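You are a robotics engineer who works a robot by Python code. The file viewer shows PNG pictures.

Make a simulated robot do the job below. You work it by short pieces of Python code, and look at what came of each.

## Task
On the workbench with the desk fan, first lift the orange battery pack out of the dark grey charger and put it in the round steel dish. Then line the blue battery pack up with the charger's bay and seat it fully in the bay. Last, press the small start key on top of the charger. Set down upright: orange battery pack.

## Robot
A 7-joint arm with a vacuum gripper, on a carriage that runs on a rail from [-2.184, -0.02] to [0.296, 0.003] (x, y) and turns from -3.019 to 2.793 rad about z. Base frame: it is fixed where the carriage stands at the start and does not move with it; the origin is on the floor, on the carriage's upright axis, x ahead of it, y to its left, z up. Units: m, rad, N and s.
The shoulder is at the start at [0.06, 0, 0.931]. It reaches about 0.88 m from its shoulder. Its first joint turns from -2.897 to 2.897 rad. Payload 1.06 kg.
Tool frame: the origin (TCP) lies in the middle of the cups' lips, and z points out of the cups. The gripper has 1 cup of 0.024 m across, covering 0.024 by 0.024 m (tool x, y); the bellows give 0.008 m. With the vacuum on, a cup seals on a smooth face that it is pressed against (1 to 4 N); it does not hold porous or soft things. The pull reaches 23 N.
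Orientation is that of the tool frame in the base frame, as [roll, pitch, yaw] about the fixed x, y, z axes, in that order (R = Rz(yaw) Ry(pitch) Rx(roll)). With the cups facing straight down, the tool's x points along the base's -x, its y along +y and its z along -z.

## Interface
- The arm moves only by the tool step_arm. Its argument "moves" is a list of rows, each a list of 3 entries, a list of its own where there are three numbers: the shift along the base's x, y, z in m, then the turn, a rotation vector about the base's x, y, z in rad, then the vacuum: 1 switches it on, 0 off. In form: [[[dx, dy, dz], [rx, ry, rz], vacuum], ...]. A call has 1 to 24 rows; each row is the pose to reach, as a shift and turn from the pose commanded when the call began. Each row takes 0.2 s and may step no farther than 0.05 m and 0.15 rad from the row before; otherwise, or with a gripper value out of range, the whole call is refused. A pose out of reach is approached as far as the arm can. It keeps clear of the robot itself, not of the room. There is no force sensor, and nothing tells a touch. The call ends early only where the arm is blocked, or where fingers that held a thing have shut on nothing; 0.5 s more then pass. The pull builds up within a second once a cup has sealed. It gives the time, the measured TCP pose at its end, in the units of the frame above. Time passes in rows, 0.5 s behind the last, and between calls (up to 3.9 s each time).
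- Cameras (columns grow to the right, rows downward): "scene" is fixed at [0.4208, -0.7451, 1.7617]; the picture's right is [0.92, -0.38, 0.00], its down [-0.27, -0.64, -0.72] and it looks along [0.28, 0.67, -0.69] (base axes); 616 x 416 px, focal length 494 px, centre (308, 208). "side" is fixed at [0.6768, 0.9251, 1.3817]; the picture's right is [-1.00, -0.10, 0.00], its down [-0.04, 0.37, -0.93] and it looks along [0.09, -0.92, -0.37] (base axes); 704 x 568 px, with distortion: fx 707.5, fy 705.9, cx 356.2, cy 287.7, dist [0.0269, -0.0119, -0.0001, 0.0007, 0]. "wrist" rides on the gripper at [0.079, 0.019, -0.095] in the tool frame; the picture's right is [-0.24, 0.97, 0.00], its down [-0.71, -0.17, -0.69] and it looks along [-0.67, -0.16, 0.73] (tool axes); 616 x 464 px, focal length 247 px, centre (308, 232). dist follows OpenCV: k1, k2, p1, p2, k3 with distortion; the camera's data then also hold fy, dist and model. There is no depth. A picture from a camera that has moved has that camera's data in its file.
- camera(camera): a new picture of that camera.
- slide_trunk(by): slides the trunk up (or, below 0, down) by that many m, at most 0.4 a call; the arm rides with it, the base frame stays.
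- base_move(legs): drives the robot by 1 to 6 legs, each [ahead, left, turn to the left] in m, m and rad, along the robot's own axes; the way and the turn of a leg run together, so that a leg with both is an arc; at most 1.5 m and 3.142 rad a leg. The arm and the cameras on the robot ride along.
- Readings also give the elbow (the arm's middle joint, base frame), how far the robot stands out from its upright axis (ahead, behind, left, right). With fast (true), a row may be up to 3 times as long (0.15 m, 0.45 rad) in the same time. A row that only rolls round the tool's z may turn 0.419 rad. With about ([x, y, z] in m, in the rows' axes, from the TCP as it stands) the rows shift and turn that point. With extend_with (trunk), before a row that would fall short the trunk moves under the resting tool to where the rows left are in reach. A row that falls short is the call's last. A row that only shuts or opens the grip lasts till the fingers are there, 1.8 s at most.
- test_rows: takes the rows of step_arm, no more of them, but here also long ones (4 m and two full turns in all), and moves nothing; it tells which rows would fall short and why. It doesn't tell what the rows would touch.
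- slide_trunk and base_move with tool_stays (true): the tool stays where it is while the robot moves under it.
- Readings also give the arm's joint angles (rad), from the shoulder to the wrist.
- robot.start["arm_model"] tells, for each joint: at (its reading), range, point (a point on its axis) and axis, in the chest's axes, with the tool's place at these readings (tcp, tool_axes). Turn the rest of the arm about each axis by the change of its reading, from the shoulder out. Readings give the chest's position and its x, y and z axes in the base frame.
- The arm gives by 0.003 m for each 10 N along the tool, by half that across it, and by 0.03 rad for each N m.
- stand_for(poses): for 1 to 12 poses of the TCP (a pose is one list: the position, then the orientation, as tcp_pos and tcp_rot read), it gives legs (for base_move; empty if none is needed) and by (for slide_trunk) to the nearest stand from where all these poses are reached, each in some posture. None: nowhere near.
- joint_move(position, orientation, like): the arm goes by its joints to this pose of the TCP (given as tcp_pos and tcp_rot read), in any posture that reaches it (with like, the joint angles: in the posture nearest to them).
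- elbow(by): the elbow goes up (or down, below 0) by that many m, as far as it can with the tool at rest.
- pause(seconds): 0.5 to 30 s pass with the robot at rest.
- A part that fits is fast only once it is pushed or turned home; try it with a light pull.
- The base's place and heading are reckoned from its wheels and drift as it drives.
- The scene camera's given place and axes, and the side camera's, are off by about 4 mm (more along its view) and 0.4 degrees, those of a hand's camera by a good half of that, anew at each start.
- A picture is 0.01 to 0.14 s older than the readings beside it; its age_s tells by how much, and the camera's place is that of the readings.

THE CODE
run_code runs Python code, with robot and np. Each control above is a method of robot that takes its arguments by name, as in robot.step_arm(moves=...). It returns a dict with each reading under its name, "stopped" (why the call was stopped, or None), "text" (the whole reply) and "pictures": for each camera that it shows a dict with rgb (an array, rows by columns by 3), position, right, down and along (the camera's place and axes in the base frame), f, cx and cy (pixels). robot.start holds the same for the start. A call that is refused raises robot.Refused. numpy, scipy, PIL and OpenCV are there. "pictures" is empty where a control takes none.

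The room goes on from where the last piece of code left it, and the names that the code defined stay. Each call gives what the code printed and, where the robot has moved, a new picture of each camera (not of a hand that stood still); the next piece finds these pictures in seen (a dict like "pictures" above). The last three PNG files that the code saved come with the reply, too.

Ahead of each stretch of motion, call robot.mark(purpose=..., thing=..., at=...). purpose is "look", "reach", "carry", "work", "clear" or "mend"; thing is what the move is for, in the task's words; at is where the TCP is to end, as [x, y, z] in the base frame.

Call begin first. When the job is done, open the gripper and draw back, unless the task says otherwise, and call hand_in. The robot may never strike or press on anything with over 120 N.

Request:
begin()

```text
The code runs in /workdir/runs/start0.
clock: 0.0
tcp_pos: [0.3474, -0.2965, 1.2169]
tcp_rot: [3.14, -0.002, 3.141]
joint angles: [0.401, 0.241, -0.567, 0.958, 0.141, 1.976, -0.899]
elbow: [0.1531, -0.0587, 1.2467]
trunk travel left (down, up): [-0.338, 0.252]
robot x, y, heading: [0.0014, -0.0024, 0.001]
stands out: [0.507, 2.395, 0.218, 0.351]
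chest position: [-0.0003, -0.0003, 0.9315]
chest axes: [[1.0, 0.0, 0.0], [0.0, 1.0, 0.0], [0.0, 0.0, 1.0]]
at 0 s; pictures: scene, wrist, side
```

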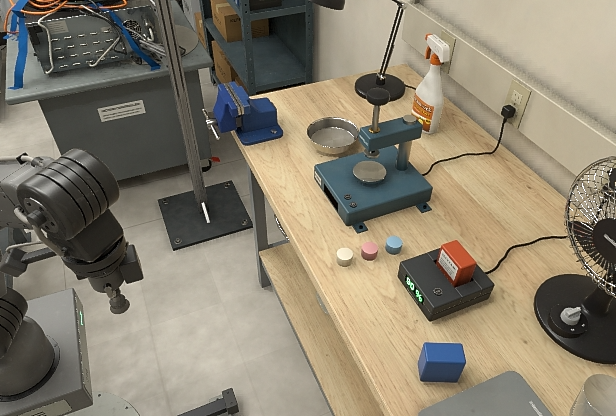

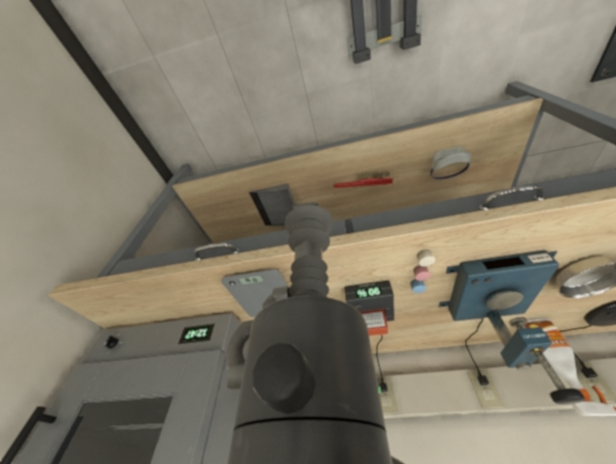

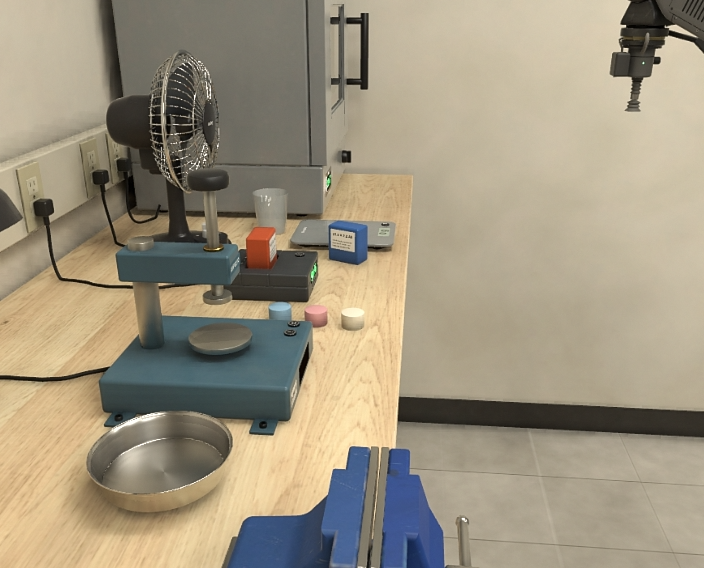

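```python
from PIL import Image
import cv2, json
s=robot.start
for k,v in s.items():
    if k not in('pictures',): print(k, v)
P=s['pictures']
for n,p in P.items():
    print(n,{k:v for k,v in p.items() if k!='rgb'}, p['rgb'].shape)
def crop(p,box,sc,name):
    im=Image.fromarray(np.asarray(p['rgb']).astype(np.uint8)).crop(box)
    im=im.resize((im.width*sc,im.height*sc),Image.BICUBIC); im.save(name)
crop(P['scene'],(380,220,520,400),6,'a.png')
crop(P['side'],(210,200,410,320),6,'b.png')
```

```text
stopped None
text clock: 0.0
tcp_pos: [0.3474, -0.2965, 1.2169]
tcp_rot: [3.14, -0.002, 3.141]
joint angles: [0.401, 0.241, -0.567, 0.958, 0.141, 1.976, -0.899]
elbow: [0.1531, -0.0587, 1.2467]
trunk travel left (down, up): [-0.338, 0.252]
robot x, y, heading: [0.0014, -0.0024, 0.001]
stands out: [0.507, 2.395, 0.218, 0.351]
chest position: [-0.0003, -0.0003, 0.9315]
chest axes: [[1.0, 0.0, 0.0], [0.0, 1.0, 0.0], [0.0, 0.0, 1.0]]
clock 0.0
tcp_pos [0.3474, -0.2965, 1.2169]
tcp_rot [3.14, -0.002, 3.141]
joint angles [0.401, 0.241, -0.567, 0.958, 0.141, 1.976, -0.899]
elbow [0.1531, -0.0587, 1.2467]
trunk travel left (down, up) [-0.338, 0.252]
robot x, y, heading [0.0014, -0.0024, 0.001]
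stands out [0.507, 2.395, 0.218, 0.351]
chest position [-0.0003, -0.0003, 0.9315]
chest axes [[1.0, 0.0, 0.0], [0.0, 1.0, 0.0], [0.0, 0.0, 1.0]]
arm_model {'at': [0.40073, 0.24155, -0.56706, 0.95871, 0.1419, 1.97589, -0.89832], 'range': [[-2.86234, 2.86234], [-1.46608, 2.05949], [-2.56563, 2.56563], [0.03491, 2.56563], [-2.86234, 2.86234], [-2.00713, 2.00713], [-3.00197, 3.00197]], 'point': [[0.06, 0.0, -0.1637], [0.06, 0.0, 0.0], [0.0819, -0.0093, 0.0965], [0.1531, -0.061, 0.3143], [0.2119, -0.1266, 0.3917], [0.3471, -0.2968, 0.4845], [0.3472, -0.2967, 0.4145]], 'axis': [[0.0, 0.0, -1.0], [0.39, 0.9208, 0.0], [0.2202, -0.0933, 0.971], [0.8093, 0.5732, -0.1285], [0.5722, -0.7199, 0.3929], [0.7824, 0.6228, 0.0016], [0.0004, 0.002, -1.0]], 'slides': [False, False, False, False, False, False, False], 'tcp': [0.3472, -0.2964, 0.2865], 'tool_axes': [[-1.0, 0.0001, -0.0004], [0.0001, 1.0, 0.002], [0.0004, 0.002, -1.0]]}
scene {'position': array([ 0.4208, -0.7451,  1.7617]), 'right': array([ 0.923 , -0.3848,  0.    ]), 'down': array([-0.2652, -0.6359, -0.7248]), 'along': array([ 0.2789,  0.6689, -0.689 ]), 'f': 493.8, 'cx': 308.0, 'cy': 208.0, 'age_s': 0.082} (416, 616, 3)
wrist {'position': array([ 0.2678, -0.277 ,  1.314 ]), 'right': array([0.2331, 0.9724, 0.0041]), 'down': array([ 0.7081, -0.1726,  0.6847]), 'along': array([ 0.6665, -0.1567, -0.7289]), 'f': 246.9, 'cx': 308.0, 'cy': 232.0, 'age_s': 0.05} (464, 616, 3)
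side {'position': array([0.6768, 0.9251, 1.3817]), 'right': array([-0.9951, -0.0992,  0.    ]), 'down': array([-0.0369,  0.3701, -0.9283]), 'along': array([ 0.0921, -0.9237, -0.3719]), 'f': 707.5, 'cx': 356.2, 'cy': 287.7, 'fy': 705.9, 'dist': array([ 0.0269, -0.0119, -0.0001,  0.0007,  0.    ]), 'model': 'radial', 'age_s': 0.066} (568, 704, 3)
at 0 s; pictures: a.png, b.png
```

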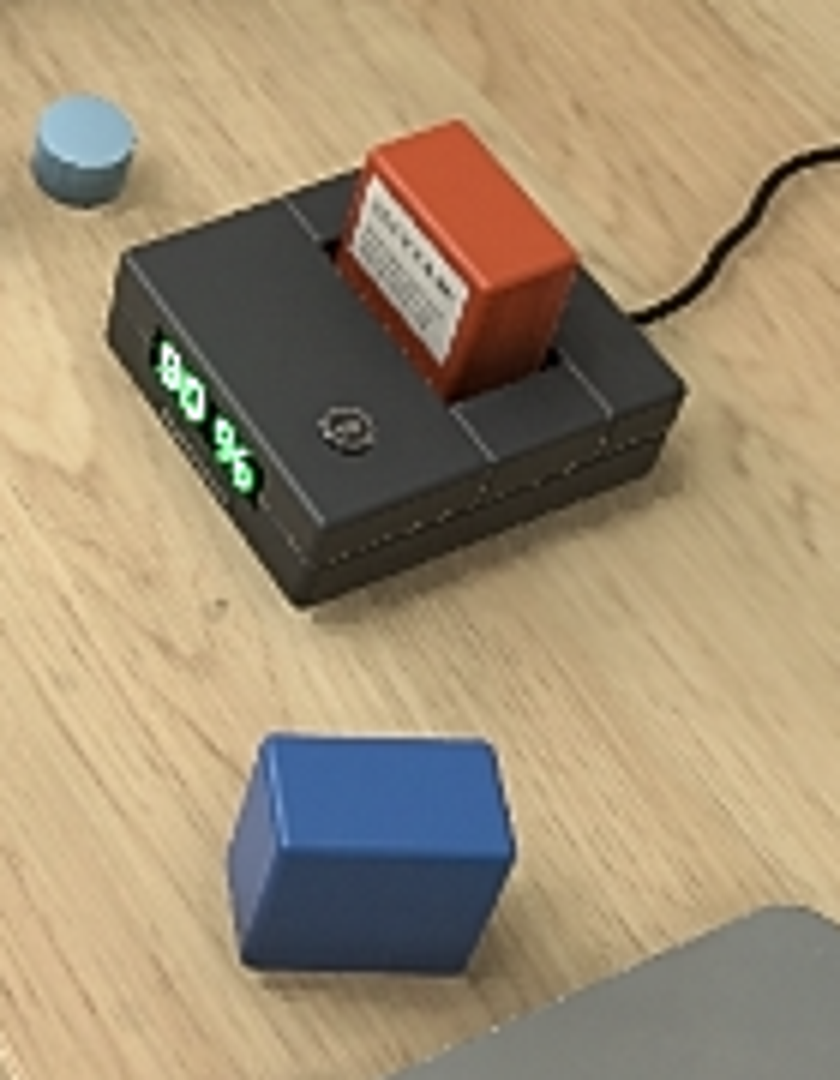

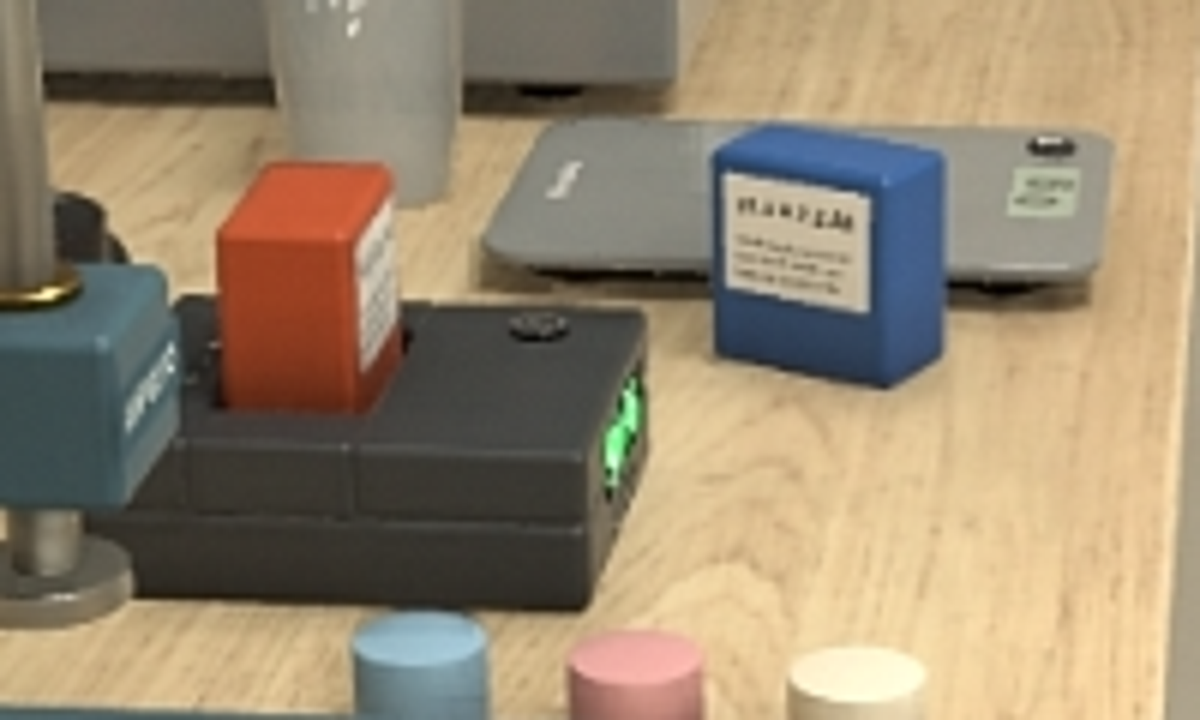

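```python
from scipy.spatial.transform import Rotation as Rot
from scipy.optimize import least_squares
np.set_printoptions(precision=4,suppress=True)
def ray(p,uv):
    fx=p['f']; fy=p.get('fy',fx)
    if 'dist' in p:
        K=np.array([[fx,0,p['cx']],[0,fy,p['cy']],[0,0,1.]])
        x,y=cv2.undistortPoints(np.array([[uv]],float),K,np.array(p['dist'],float))[0,0]
    else:
        x=(uv[0]-p['cx'])/fx; y=(uv[1]-p['cy'])/fy
    d=np.array(p['along'])+x*np.array(p['right'])+y*np.array(p['down'])
    return np.array(p['position'],float),d/np.linalg.norm(d)
def proj(p,X):
    X=np.atleast_2d(X)-np.array(p['position'])
    z=X@np.array(p['along']); x=X@np.array(p['right'])/z; y=X@np.array(p['down'])/z
    if 'dist' in p:
        k1,k2,p1,p2,k3=p['dist']; r2=x*x+y*y; g=1+k1*r2+k2*r2**2+k3*r2**3
        x,y=x*g+2*p1*x*y+p2*(r2+2*x*x), y*g+p1*(r2+2*y*y)+2*p2*x*y
    return np.stack([p['f']*x+p['cx'],p.get('fy',p['f'])*y+p['cy']],-1)
def tri(obs):
    A=np.zeros((3,3));b=np.zeros(3);rs=[]
    for p,uv in obs:
        o,d=ray(p,uv);M=np.eye(3)-np.outer(d,d);A+=M;b+=M@o;rs.append((o,M))
    X=np.linalg.solve(A,b)
    return X,[round(float(np.linalg.norm(M@(X-o))),4) for o,M in rs]
def onz(p,uv,z):
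    o,d=ray(p,uv); return o+d*(z-o[2])/d[2]
sc=lambda u,v:(380+u/6,220+v/6)
sd=lambda u,v:(210+u/6,200+v/6)
pts={'o-+':((368,153),(352,240)),'o++':((458,116),(217,237)),'o+-':((582,255),(266,161)),'o--':((482,293),(392,163)),
'key':((347,428),(540,324)),'ch-+':((124,254),(586,455)),'ch--':((325,530),(646,311)),'ch-+b':((106,337),(586,608)),
'b1':((266,733),(886,180)),'b2':((492,738),(712,152)),'b3':((517,857),(770,124)),'b4':((283,851),(945,150))}
for k,(a,b) in pts.items():
    print(k,*tri([(P['scene'],sc(*a)),(P['side'],sd(*b))]))
crop(P['scene'],(290,70,450,270),5,'a.png')
crop(P['side'],(70,290,380,530),4,'b.png')
crop(P['wrist'],(320,230,616,360),4,'c.png')
```

```text
o-+ [ 0.9409 -0.2177  1.0033] [0.0019, 0.0019]
o++ [ 0.9796 -0.2151  1.0036] [0.0021, 0.0021]
o+- [ 0.9809 -0.2844  1.0049] [0.0029, 0.0029]
o-- [ 0.9416 -0.285   1.0049] [0.0037, 0.0037]
key [ 0.8985 -0.2865  0.955 ] [0.0031, 0.0031]
ch-+ [ 0.8693 -0.1889  0.9508] [0.002, 0.002]
ch-- [ 0.8708 -0.3163  0.9503] [0.0025, 0.0025]
ch-+b [ 0.8698 -0.1883  0.9034] [0.0027, 0.0027]
b1 [ 0.8016 -0.3842  0.9741] [0.0032, 0.0032]
b2 [ 0.8627 -0.4115  0.9737] [0.0025, 0.0025]
b3 [ 0.8472 -0.4467  0.9732] [0.0031, 0.0031]
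b4 [ 0.7853 -0.4193  0.9741] [0.0034, 0.0034]
at 0 s; pictures: a.png, b.png, c.png
```

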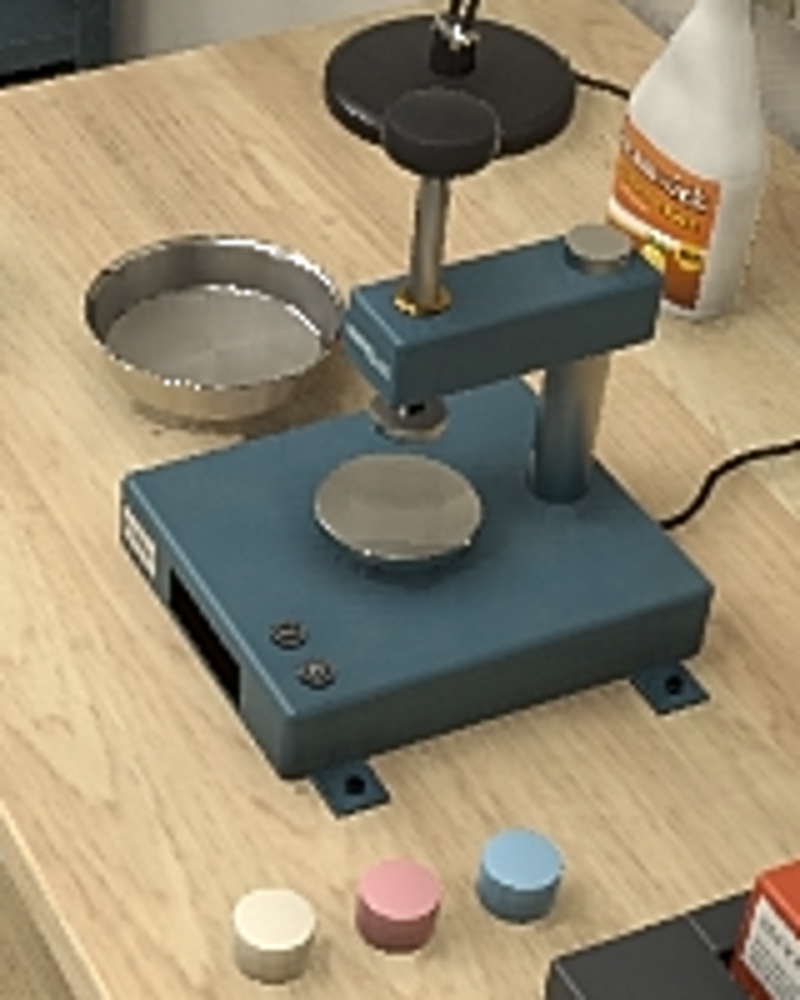

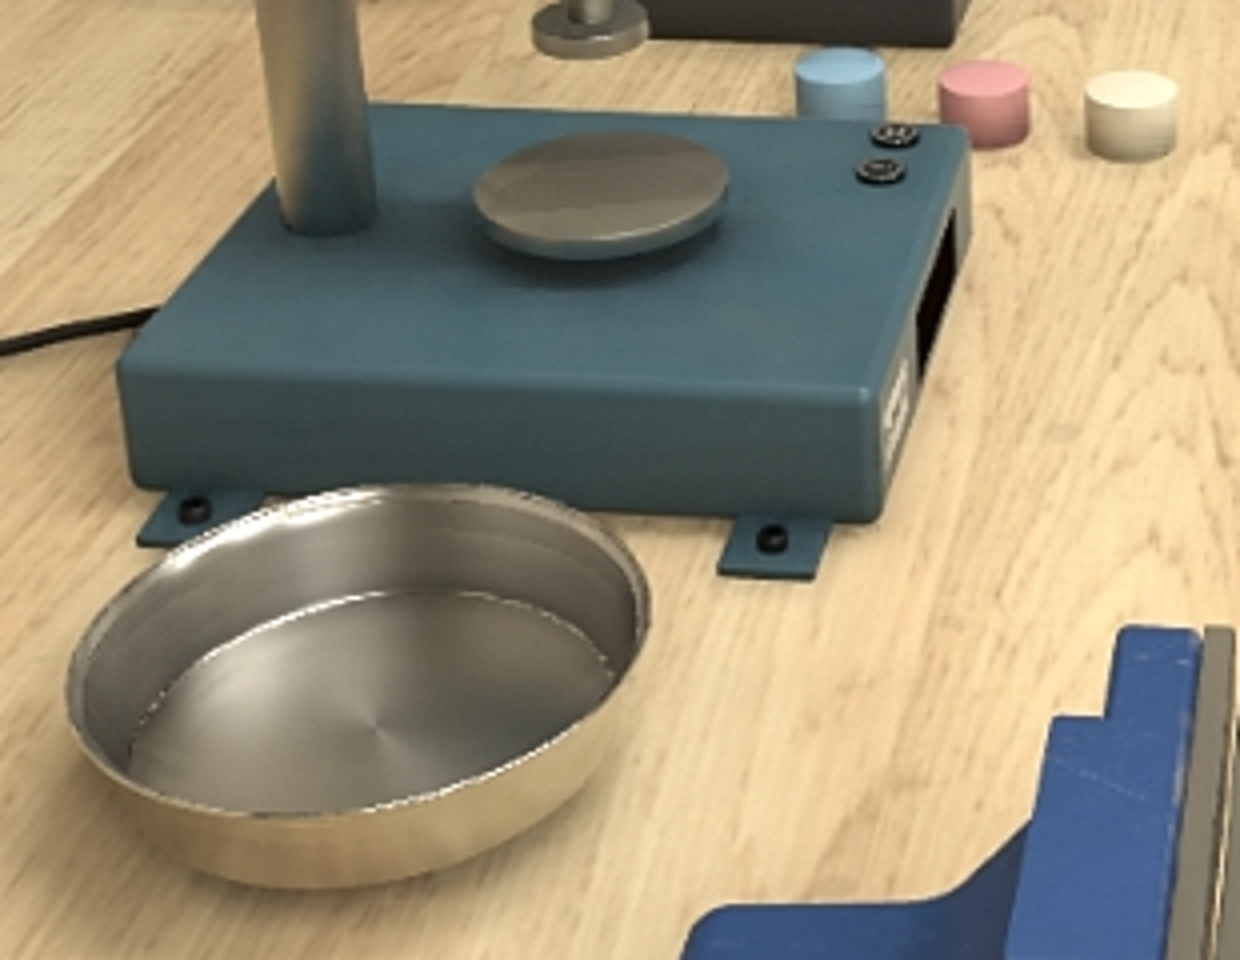

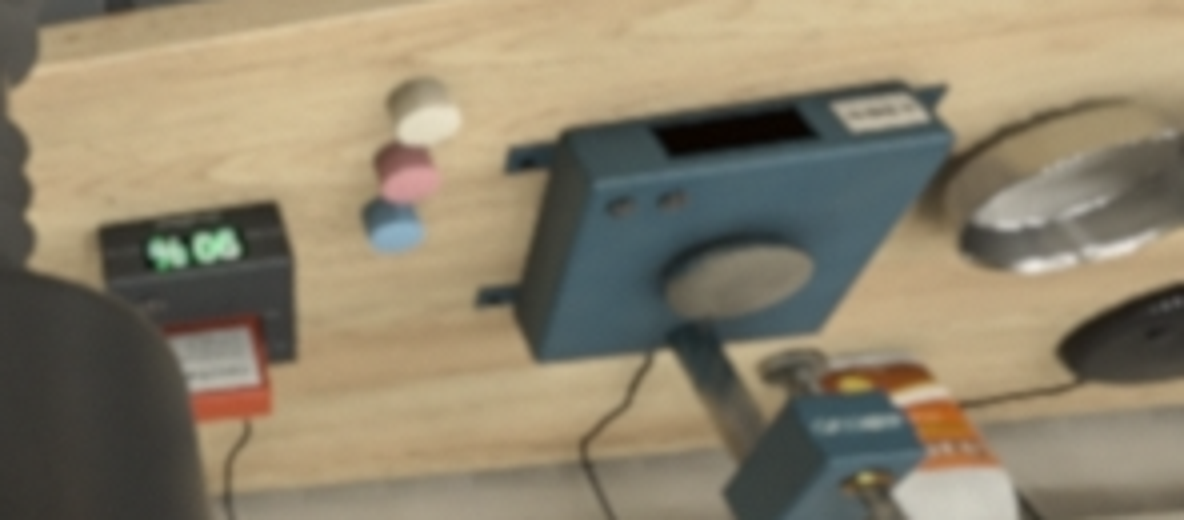

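```python
sc2=lambda u,v:(290+u/5,70+v/5)
sd2=lambda u,v:(70+u/4,290+v/4)
wr2=lambda u,v:(320+u/4,230+v/4)
pts2={'dishc':((216,348),(378,730),None),'white':((274,914),(1131,93),(428,122)),'pink':((398,884),(985,80),(410,180)),'blue':((519,855),(841,67),(397,234)),
'btn1':((288,633),(880,168),(672,202)),'btn2':((315,671),(894,132),(624,208)),'plate':((398,506),(602,188),(740,281))}
for k,(a,b,c) in pts2.items():
    obs=[(P['scene'],sc2(*a)),(P['side'],sd2(*b))]
    print(k,*tri(obs))
    if c: print('   ',*tri(obs+[(P['wrist'],wr2(*c))]))
print('knob',tri([(P['scene'],sc2(441,118)),(P['side'],(208,174))]))
print('col top',tri([(P['scene'],sc2(597,243)),(P['side'],(140,241))]))
print('tcp proj',proj(P['scene'],s['tcp_pos']),proj(P['side'],s['tcp_pos']),proj(P['wrist'],s['tcp_pos']))
crop(P['scene'],(70,230,170,330),8,'a.png')
crop(P['side'],(590,20,690,120),8,'b.png')
crop(P['scene'],(480,130,616,416),4,'c.png')
```

```text
dishc [0.9435 0.3166 0.9144] [0.0005, 0.0005]
white [ 0.7822 -0.0985  0.9246] [0.0023, 0.0023]
    [ 0.7826 -0.1004  0.9251] [0.0032, 0.002, 0.002]
pink [ 0.8419 -0.1042  0.9251] [0.0022, 0.0022]
    [ 0.842  -0.1062  0.9251] [0.003, 0.0022, 0.0018]
blue [ 0.9015 -0.1099  0.9256] [0.0024, 0.0024]
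    [ 0.9018 -0.1113  0.9259] [0.003, 0.0022, 0.0015]
btn1 [0.8557 0.0407 0.9535] [0.0029, 0.0029]
    [0.8565 0.0385 0.9545] [0.0043, 0.0023, 0.003]
btn2 [0.8559 0.0112 0.9538] [0.0031, 0.0031]
    [0.8564 0.0101 0.9548] [0.0041, 0.0025, 0.0021]
plate [0.9409 0.0924 0.967 ] [0.0018, 0.0018]
    [0.9412 0.0914 0.9677] [0.0026, 0.0013, 0.0017]
knob (array([0.9407, 0.0934, 1.1887]), [0.001, 0.001])
col top (array([1.0362, 0.0937, 1.0993]), [0.0015, 0.0015])
tcp proj [[126.7773 305.3118]] [[631.8654 111.9482]] [[306.4333 218.8579]]
at 0 s; pictures: a.png, b.png, c.png
```

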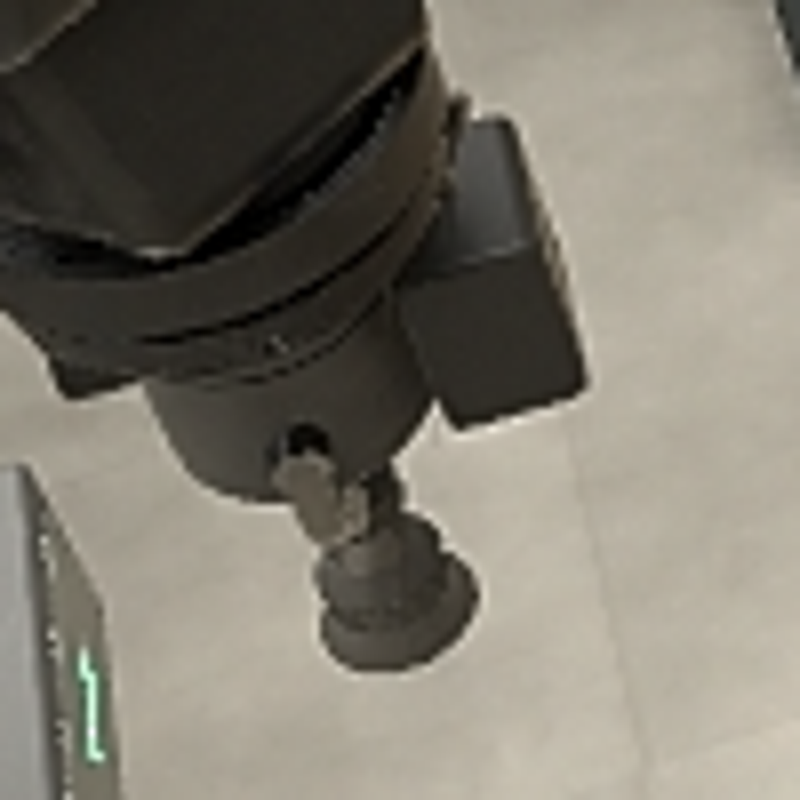

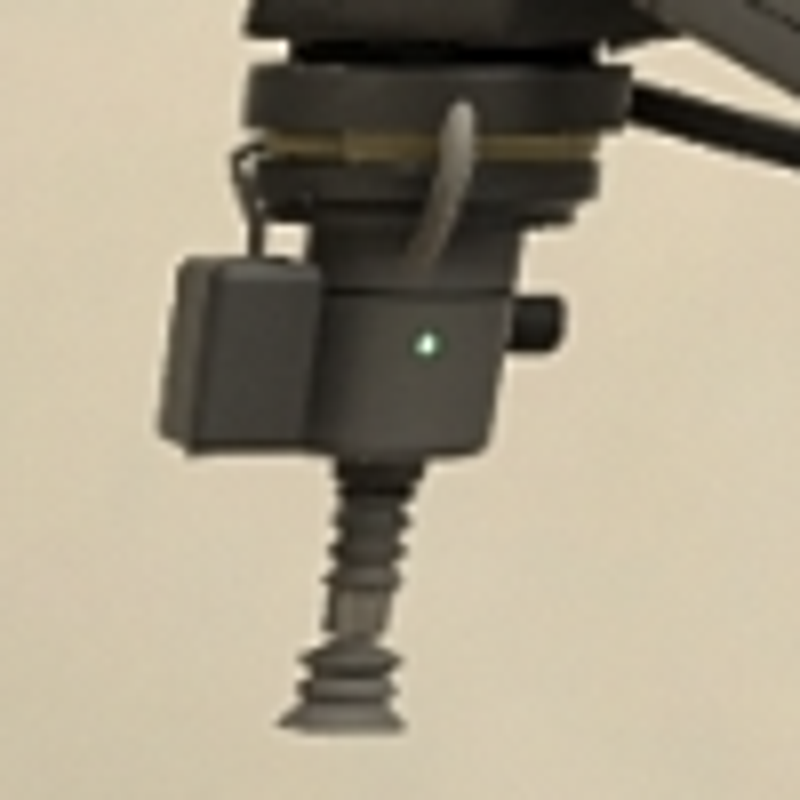

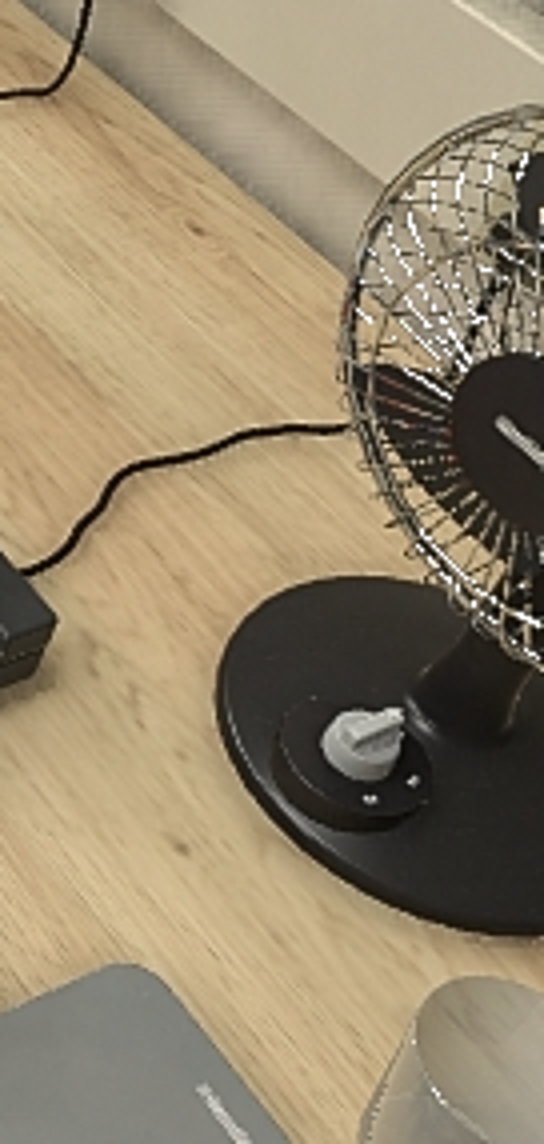

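```python
print('fan hub',tri([(P['scene'],(613,242)),(P['side'],(211,127))]))
for uv in [(400,400),(412,177)]: print('edge',onz(P['side'],uv,0.903))
pi=np.pi
poses=[[0.961,-0.25,1.0,pi,0,pi],[0.961,-0.25,1.12,pi,0,pi],[0.8,0.09,1.12,pi,0,pi],[0.943,0.317,1.1,pi,0,pi],[0.943,0.317,0.975,pi,0,pi],[0.824,-0.415,0.97,pi,0,pi-2.0],[0.8985,-0.2865,0.95,pi,0,pi]]
r=robot.stand_for(poses=poses); print(r['text'])
AM=s['arm_model']
def fk(q,chest=np.zeros(3),full=False):
    T=np.eye(4);pts=[]
    for i in range(7):
        p=np.array(AM['point'][i]);a=np.array(AM['axis'][i]);a=a/np.linalg.norm(a)
        pts.append(T[:3,:3]@p+T[:3,3]+chest)
        R=Rot.from_rotvec(a*(q[i]-AM['at'][i])).as_matrix();M=np.eye(4);M[:3,:3]=R;M[:3,3]=p-R@p;T=T@M
    X=T[:3,:3]@np.array(AM['tcp'])+T[:3,3]+chest;R=T[:3,:3]@np.array(AM['tool_axes']).T
    return (X,R,np.array(pts)) if full else (X,R)
print(fk(s['joint angles'],np.array(s['chest position']),True))
crop(P['scene'],(0,130,330,416),3,'a.png')
```

```text
fan hub (array([ 1.095 , -0.4305,  1.1611]), [0.0007, 0.0007])
edge [0.6996 0.1224 0.903 ]
edge [ 0.718  -1.1665  0.903 ]
legs: None
by: None
(array([ 0.3466, -0.2968,  1.2184]), array([[-1.    , -0.0001,  0.0006],
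       [-0.0001,  1.    ,  0.0008],
       [-0.0006,  0.0008, -1.    ]]), array([[ 0.0597, -0.0003,  0.7678],
       [ 0.0597, -0.0003,  0.9315],
       [ 0.0815, -0.0096,  1.028 ],
       [ 0.1526, -0.0613,  1.2459],
       [ 0.2113, -0.1268,  1.3234],
       [ 0.3464, -0.2969,  1.4164],
       [ 0.3466, -0.2969,  1.3464]]))
at 0 s; pictures: scene, wrist, side, a.png
```

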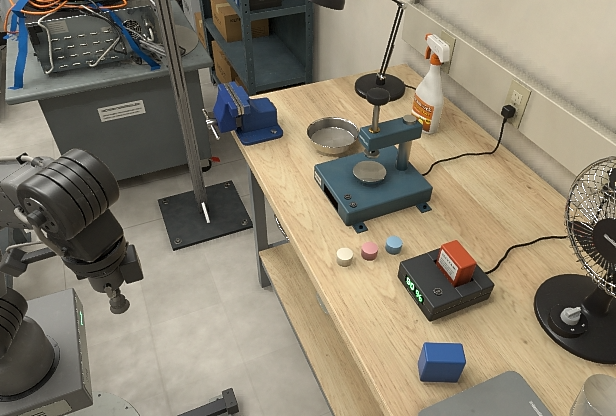

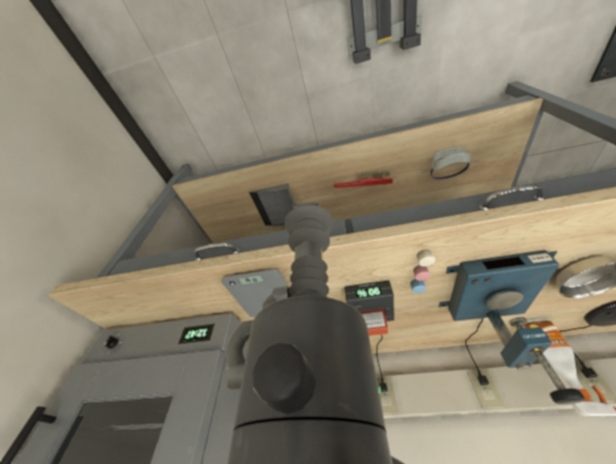

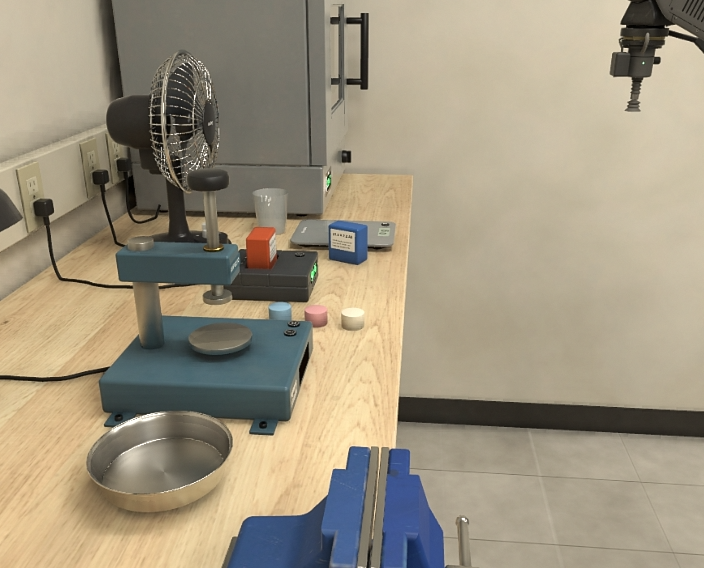

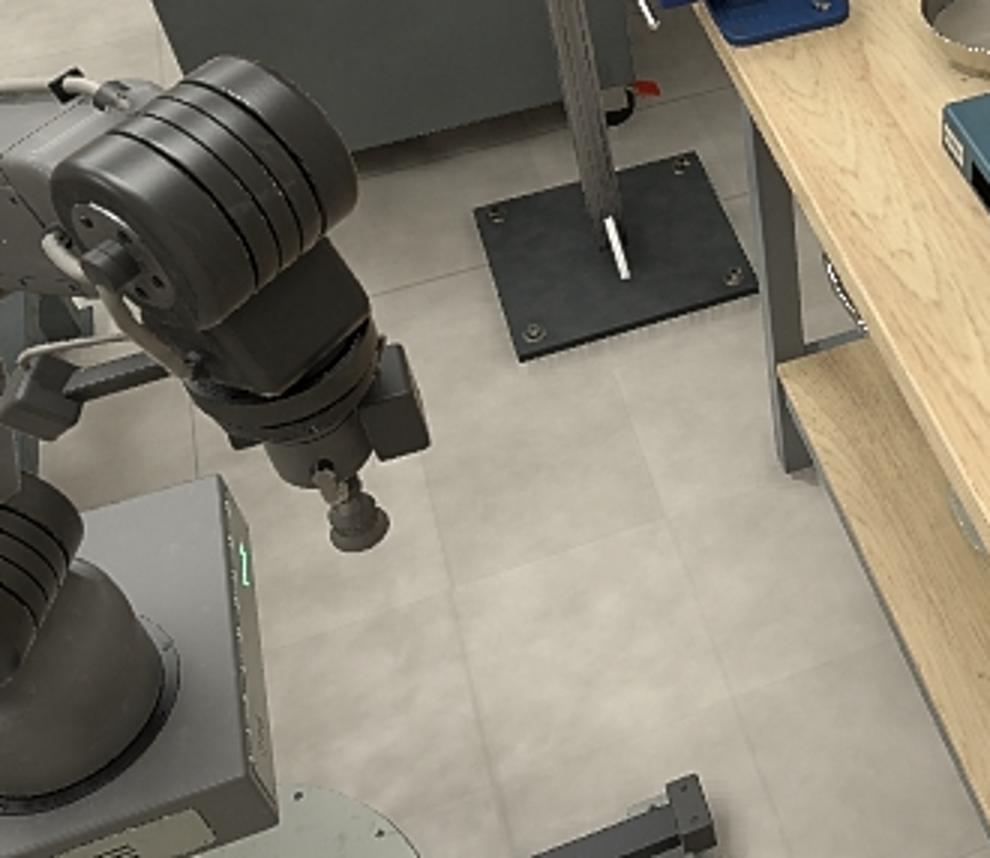

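```python
for p in poses:
    r=robot.stand_for(poses=[p]); print(p[:3],r['text'].replace('\n',' '))
for q4 in [0.035,0.1,0.2,0.3,0.4,0.5,0.6,0.8,1.0,1.4,1.8,2.2,2.4,2.56]:
    q=np.array(AM['at']);q[3]=q4
    X,R,pt=fk(q,full=True);print(q4,np.linalg.norm(pt[5]-pt[1]))
```

```text
[0.961, -0.25, 1.0] legs: None by: None
[0.961, -0.25, 1.12] legs: None by: None
[0.8, 0.09, 1.12] legs: [[0.2899, 0.0026, 0.0]] by: 0.1
[0.943, 0.317, 1.1] legs: None by: None
[0.943, 0.317, 0.975] legs: None by: None
[0.824, -0.415, 0.97] legs: [[0.293, 0.0026, 0.0]] by: 0.2
[0.8985, -0.2865, 0.95] legs: [[0.293, 0.0026, 0.0]] by: 0.2
0.035 0.6801817437234536
0.1 0.6818382588244717
0.2 0.6829809898969048
0.3 0.6824175797295172
0.4 0.6801494389269436
0.5 0.6761822462914628
0.6 0.6705259348979129
0.8 0.6542068031308687
1.0 0.6313554116726894
1.4 0.5670343553843784
1.8 0.4801348219577222
2.2 0.37414005582771875
2.4 0.31529147102582694
2.56 0.2659428223780435
at 0 s; pictures: scene, wrist, side
```

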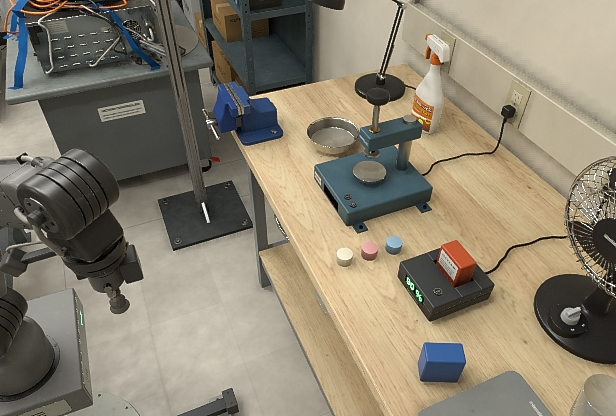

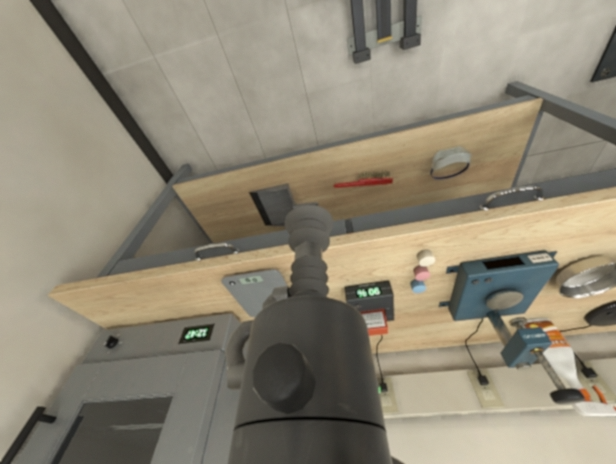

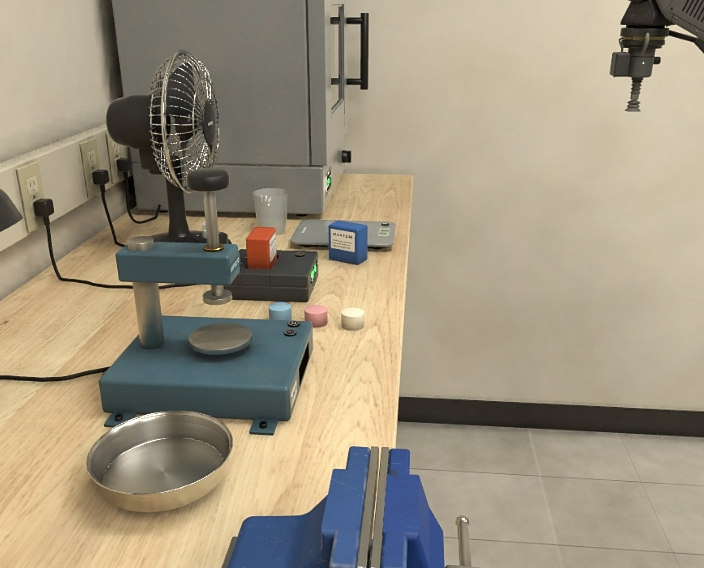

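```python
LOG=[]
def snap(tag,r):
    pics={}
    for c in ('scene','side','wrist'):
        rr=robot.camera(camera=c); pics[c]=rr['pictures'][c]
    LOG.append(dict(tag=tag,pics=pics,tcp=np.array(r['tcp_pos']),rot=np.array(r['tcp_rot']),q=np.array(r['joint angles']),chest=np.array(r['chest position'])))
    return pics
LOG.append(dict(tag='start',pics=P,tcp=np.array(s['tcp_pos']),rot=np.array(s['tcp_rot']),q=np.array(s['joint angles']),chest=np.array(s['chest position'])))
robot.mark(purpose='reach',thing='orange battery pack',at=[0.961,-0.25,1.004])
r=robot.base_move(legs=[[0.293,0.0026,0.0]]); print(r['text'])
if not r['stopped']:
    r=robot.slide_trunk(by=0.24,tool_stays=True); print(r['text'])
cur=r
pc=snap('stand',r)
```

```text
clock: 2.1
tcp_pos: [0.6399, -0.2931, 1.2179]
tcp_rot: [3.14, -0.002, 3.14]
joint angles: [0.401, 0.241, -0.567, 0.958, 0.141, 1.976, -0.899]
elbow: [0.4439, -0.0599, 1.2444]
trunk travel left (down, up): [-0.338, 0.252]
robot x, y, heading: [0.2927, 0.0034, -0.004]
stands out: [0.401, 2.688, 0.219, 0.351]
chest position: [0.2922, 0.0026, 0.9301]
chest axes: [[1.0, -0.0016, -0.0002], [0.0016, 1.0, 0.0001], [0.0002, -0.0001, 1.0]]
clock: 6.2
tcp_pos: [0.64, -0.2951, 1.2169]
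tcp_rot: [3.138, -0.002, 3.14]
joint angles: [0.302, 0.126, -0.543, 1.803, 0.072, 1.234, -0.864]
elbow: [0.4178, -0.0385, 1.4936]
trunk travel left (down, up): [-0.578, 0.012]
robot x, y, heading: [0.2956, 0.0009, -0.004]
stands out: [0.401, 2.689, 0.219, 0.35]
chest position: [0.293, 0.0029, 1.1704]
chest axes: [[1.0, -0.0016, 0.0], [0.0016, 1.0, 0.0], [0.0, 0.0, 1.0]]
at 6 s; pictures: scene, wrist, side
```

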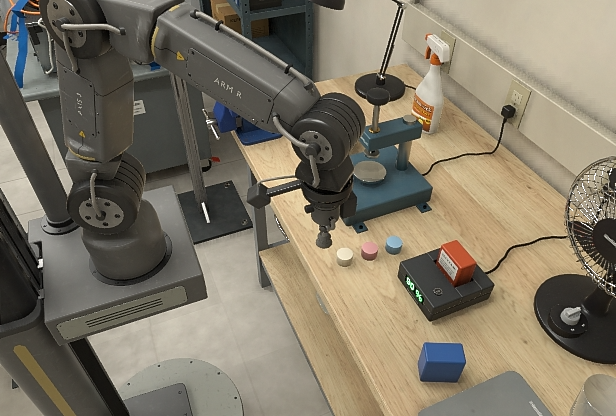

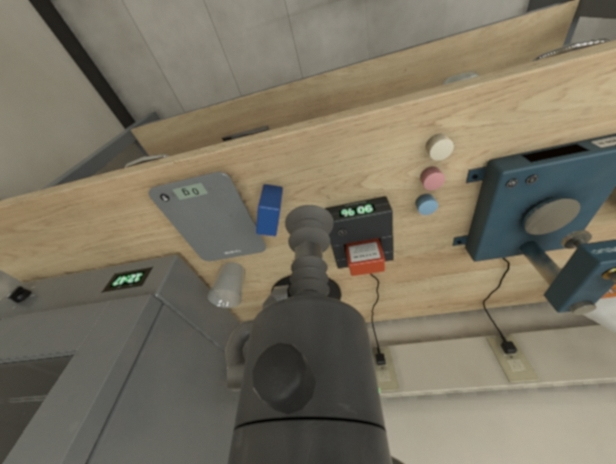

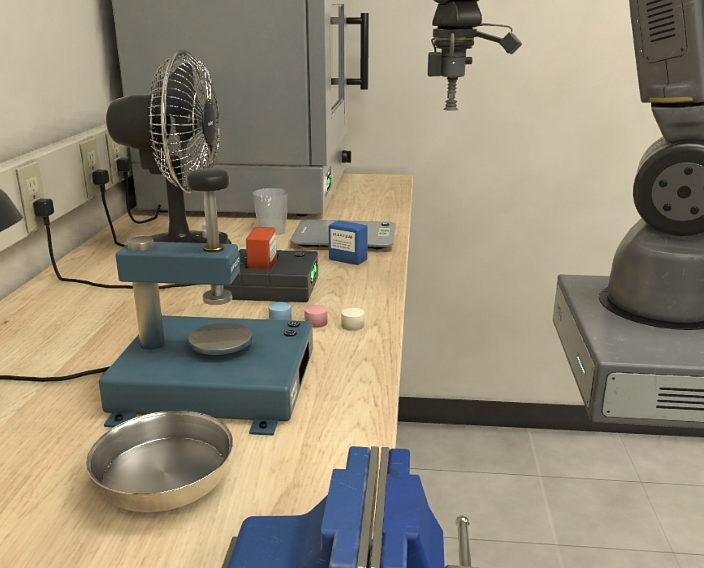

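```python
t=np.array(cur['tcp_pos'])
W=[[0.961,-0.25,1.05],[0.961,-0.25,1.0],[0.961,-0.25,1.08],[0.8,-0.05,1.1],[0.8,0.2,1.1],[0.94,0.315,1.06],[0.94,0.315,0.975],[0.94,0.315,1.06],[0.8,0.2,1.1],[0.8,-0.2,1.1]]
rows=[[list(np.array(w)-t),[0,0,0],0] for w in W]
rows+=[[list(np.array([0.824,-0.415,1.03])-t),[0,0,-1.0],0],[list(np.array([0.824,-0.415,0.97])-t),[0,0,-1.0],0],[list(np.array([0.824,-0.415,1.06])-t),[0,0,-1.0],0],[list(np.array([0.961,-0.25,1.06])-t),[0,0,1.0],0],[list(np.array([0.961,-0.25,0.99])-t),[0,0,1.0],0]]
print(robot.test_rows(moves=rows)['text'])
print({k:v for k,v in pc['wrist'].items() if k!='rgb'})
print('tcp proj',proj(pc['scene'],t),proj(pc['side'],t),proj(pc['wrist'],t))
print(fk(cur['joint angles'],np.array(cur['chest position'])))
crop(pc['wrist'],(240,120,480,290),5,'a.png')
crop(pc['scene'],(294,200,354,260),12,'b.png')
crop(pc['side'],(420,60,480,120),12,'c.png')
```

```text
every row is in reach
{'position': array([ 0.5614, -0.2742,  1.3123]), 'right': array([0.2361, 0.9717, 0.0029]), 'down': array([ 0.7077, -0.174 ,  0.6848]), 'along': array([ 0.6659, -0.1597, -0.7287]), 'f': 246.9, 'cx': 308.0, 'cy': 232.0, 'age_s': 0.036}
tcp proj [[327.5252 241.8688]] [[450.5916 110.2086]] [[304.0011 220.033 ]]
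(array([ 0.6398, -0.2934,  1.2162]), array([[-1.    ,  0.0015,  0.0005],
       [ 0.0015,  1.    ,  0.0038],
       [-0.0005,  0.0038, -1.    ]]))
at 6 s; pictures: scene, wrist, side, a.png, b.png, c.png
```

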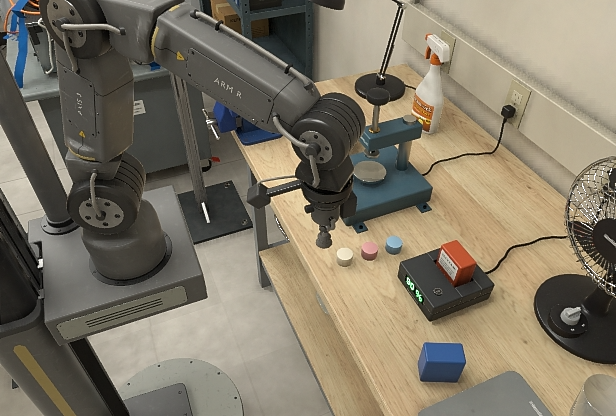

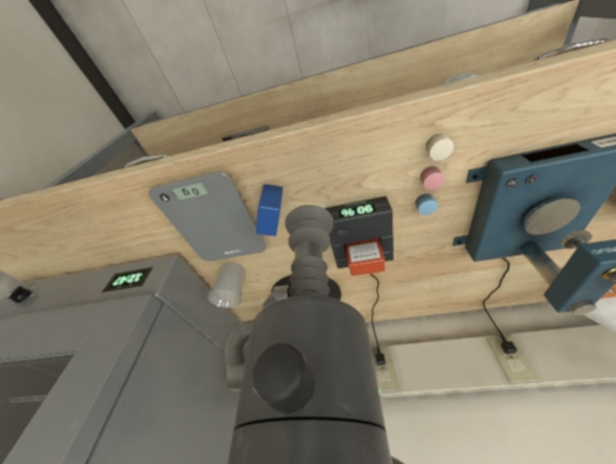

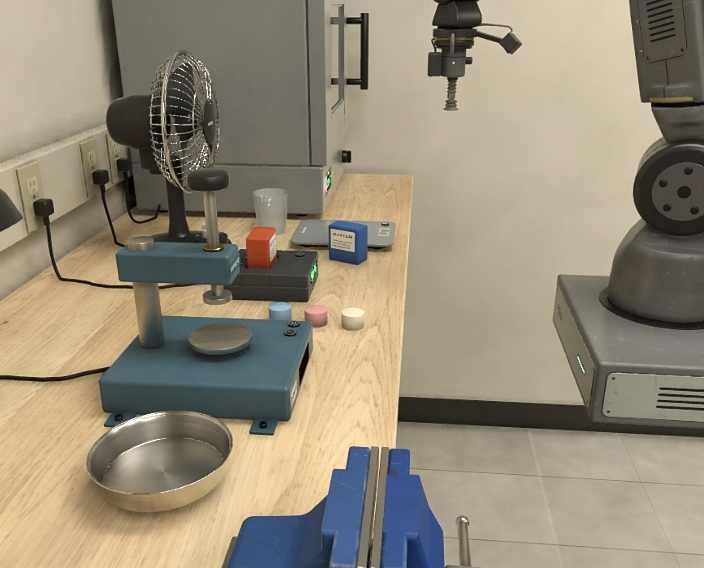

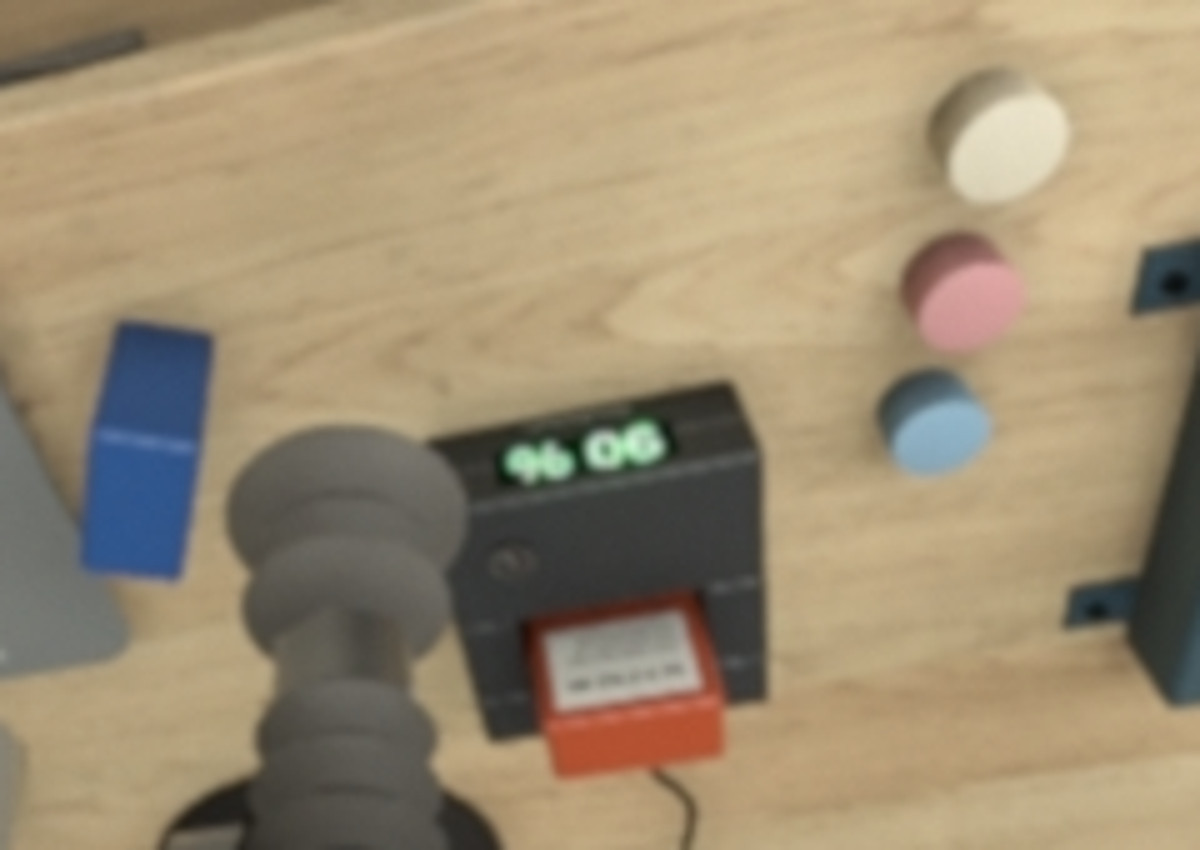

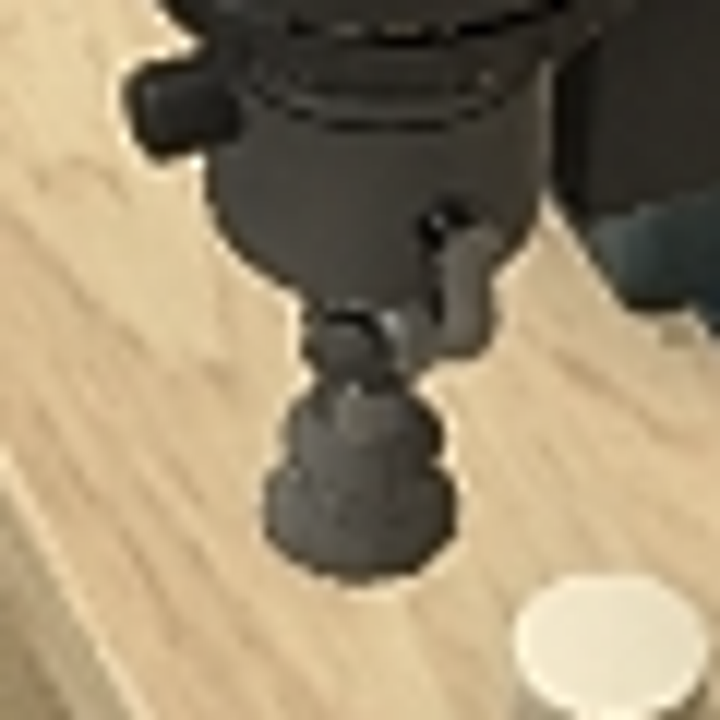

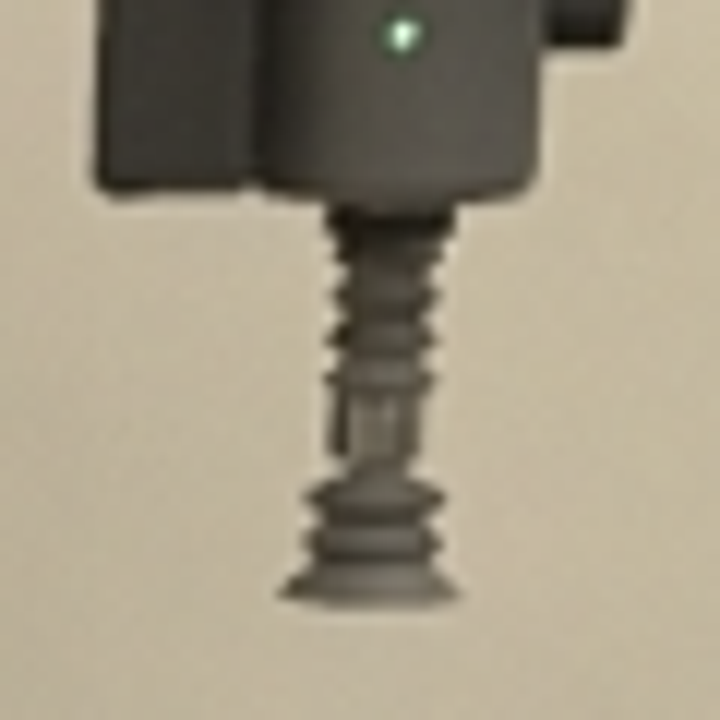

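```python
from scipy.interpolate import CubicSpline, PchipInterpolator
CMD=np.array([0.640,-0.294,1.217]); YAW=0.0
def rows_to(wps,vac,step=0.042,astep=0.14,ease=True,n=None):
    # wps: [x,y,z,yaw]; smooth path through the waypoints
    W=np.array([list(CMD)+[YAW]]+[list(w) for w in wps],float)
    cost=lambda D:np.maximum(np.linalg.norm(D[:,:3],axis=1)/step,np.abs(D[:,3])/astep)
    u=np.r_[0,np.cumsum(cost(np.diff(W,axis=0))+1e-9)]
    f=PchipInterpolator(u,W); uu=np.linspace(0,u[-1],600); D=f(uu)
    L=np.r_[0,np.cumsum(cost(np.diff(D,axis=0)))]
    if n is None:
        n=1
        while True:
            w=np.ones(n)
            if ease and n>2: w[0]=0.55; w[-1]=0.45
            if w.sum()>=L[-1]: break
            n+=1
    else: w=np.ones(n)
    sN=np.cumsum(w)/w.sum()*L[-1]
    Q=f(np.interp(sN,L,uu)); Q[-1]=W[-1]
    return [list(q)+[vac] for q in Q]
def run(Q,test=False):
    global CMD,YAW,cur
    rows=[[[float(x) for x in (np.array(q[:3])-CMD)],[0,0,float(q[3]-YAW)],int(q[4])] for q in Q]
    if test:
        print(len(rows),robot.test_rows(moves=rows)['text']); return
    r=robot.step_arm(moves=rows); cur=r
    CMD=np.array(Q[-1][:3]); YAW=Q[-1][3]
    print(len(rows),'rows; cmd',CMD,round(YAW,4),'read',r['tcp_pos'],r['tcp_rot'],'stopped',r['stopped'],'q',r['joint angles'],'chest',r['chest position'],'fk',fk(r['joint angles'],np.array(r['chest position']))[0])
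    if r['stopped'] or 'short' in r['text']: print(r['text'])
    return r
robot.mark(purpose='reach',thing='orange battery pack',at=[0.961,-0.251,1.004])
Q=rows_to([[0.90,-0.26,1.11,0],[0.961,-0.251,1.05,0]],0)
r=run(Q); print(r['text'])
pc=snap('above_orange',r); LOG[-1]['cmd']=CMD.copy(); LOG[-1]['yaw']=YAW
crop(pc['wrist'],(200,40,420,260),5,'a.png')
crop(pc['scene'],(400,190,520,330),8,'b.png')
crop(pc['side'],(210,170,340,310),8,'c.png')
```

```text
10 rows; cmd [ 0.961 -0.251  1.05 ] 0.0 read [0.9604, -0.2521, 1.051] [3.14, -0.002, 3.14] stopped None q [0.281, 1.11, -0.326, 0.703, 0.3, 1.361, -0.496] chest [0.2928, 0.003, 1.1704] fk [ 0.9606 -0.2497  1.0502]
clock: 8.6
tcp_pos: [0.9604, -0.2521, 1.051]
tcp_rot: [3.14, -0.002, 3.14]
joint angles: [0.281, 1.11, -0.326, 0.703, 0.3, 1.361, -0.496]
elbow: [0.6503, -0.097, 1.2864]
joints allow a turn about the tool's z of: [3.665, -2.618]
trunk travel left (down, up): [-0.578, 0.012]
robot x, y, heading: [0.2956, 0.0009, -0.004]
stands out: [0.719, 2.689, 0.218, 0.305]
chest position: [0.2928, 0.003, 1.1704]
chest axes: [[1.0, -0.0016, 0.0001], [0.0016, 1.0, -0.0001], [-0.0001, 0.0001, 1.0]]
at 9 s; pictures: scene, wrist, side, a.png, b.png, c.png
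```

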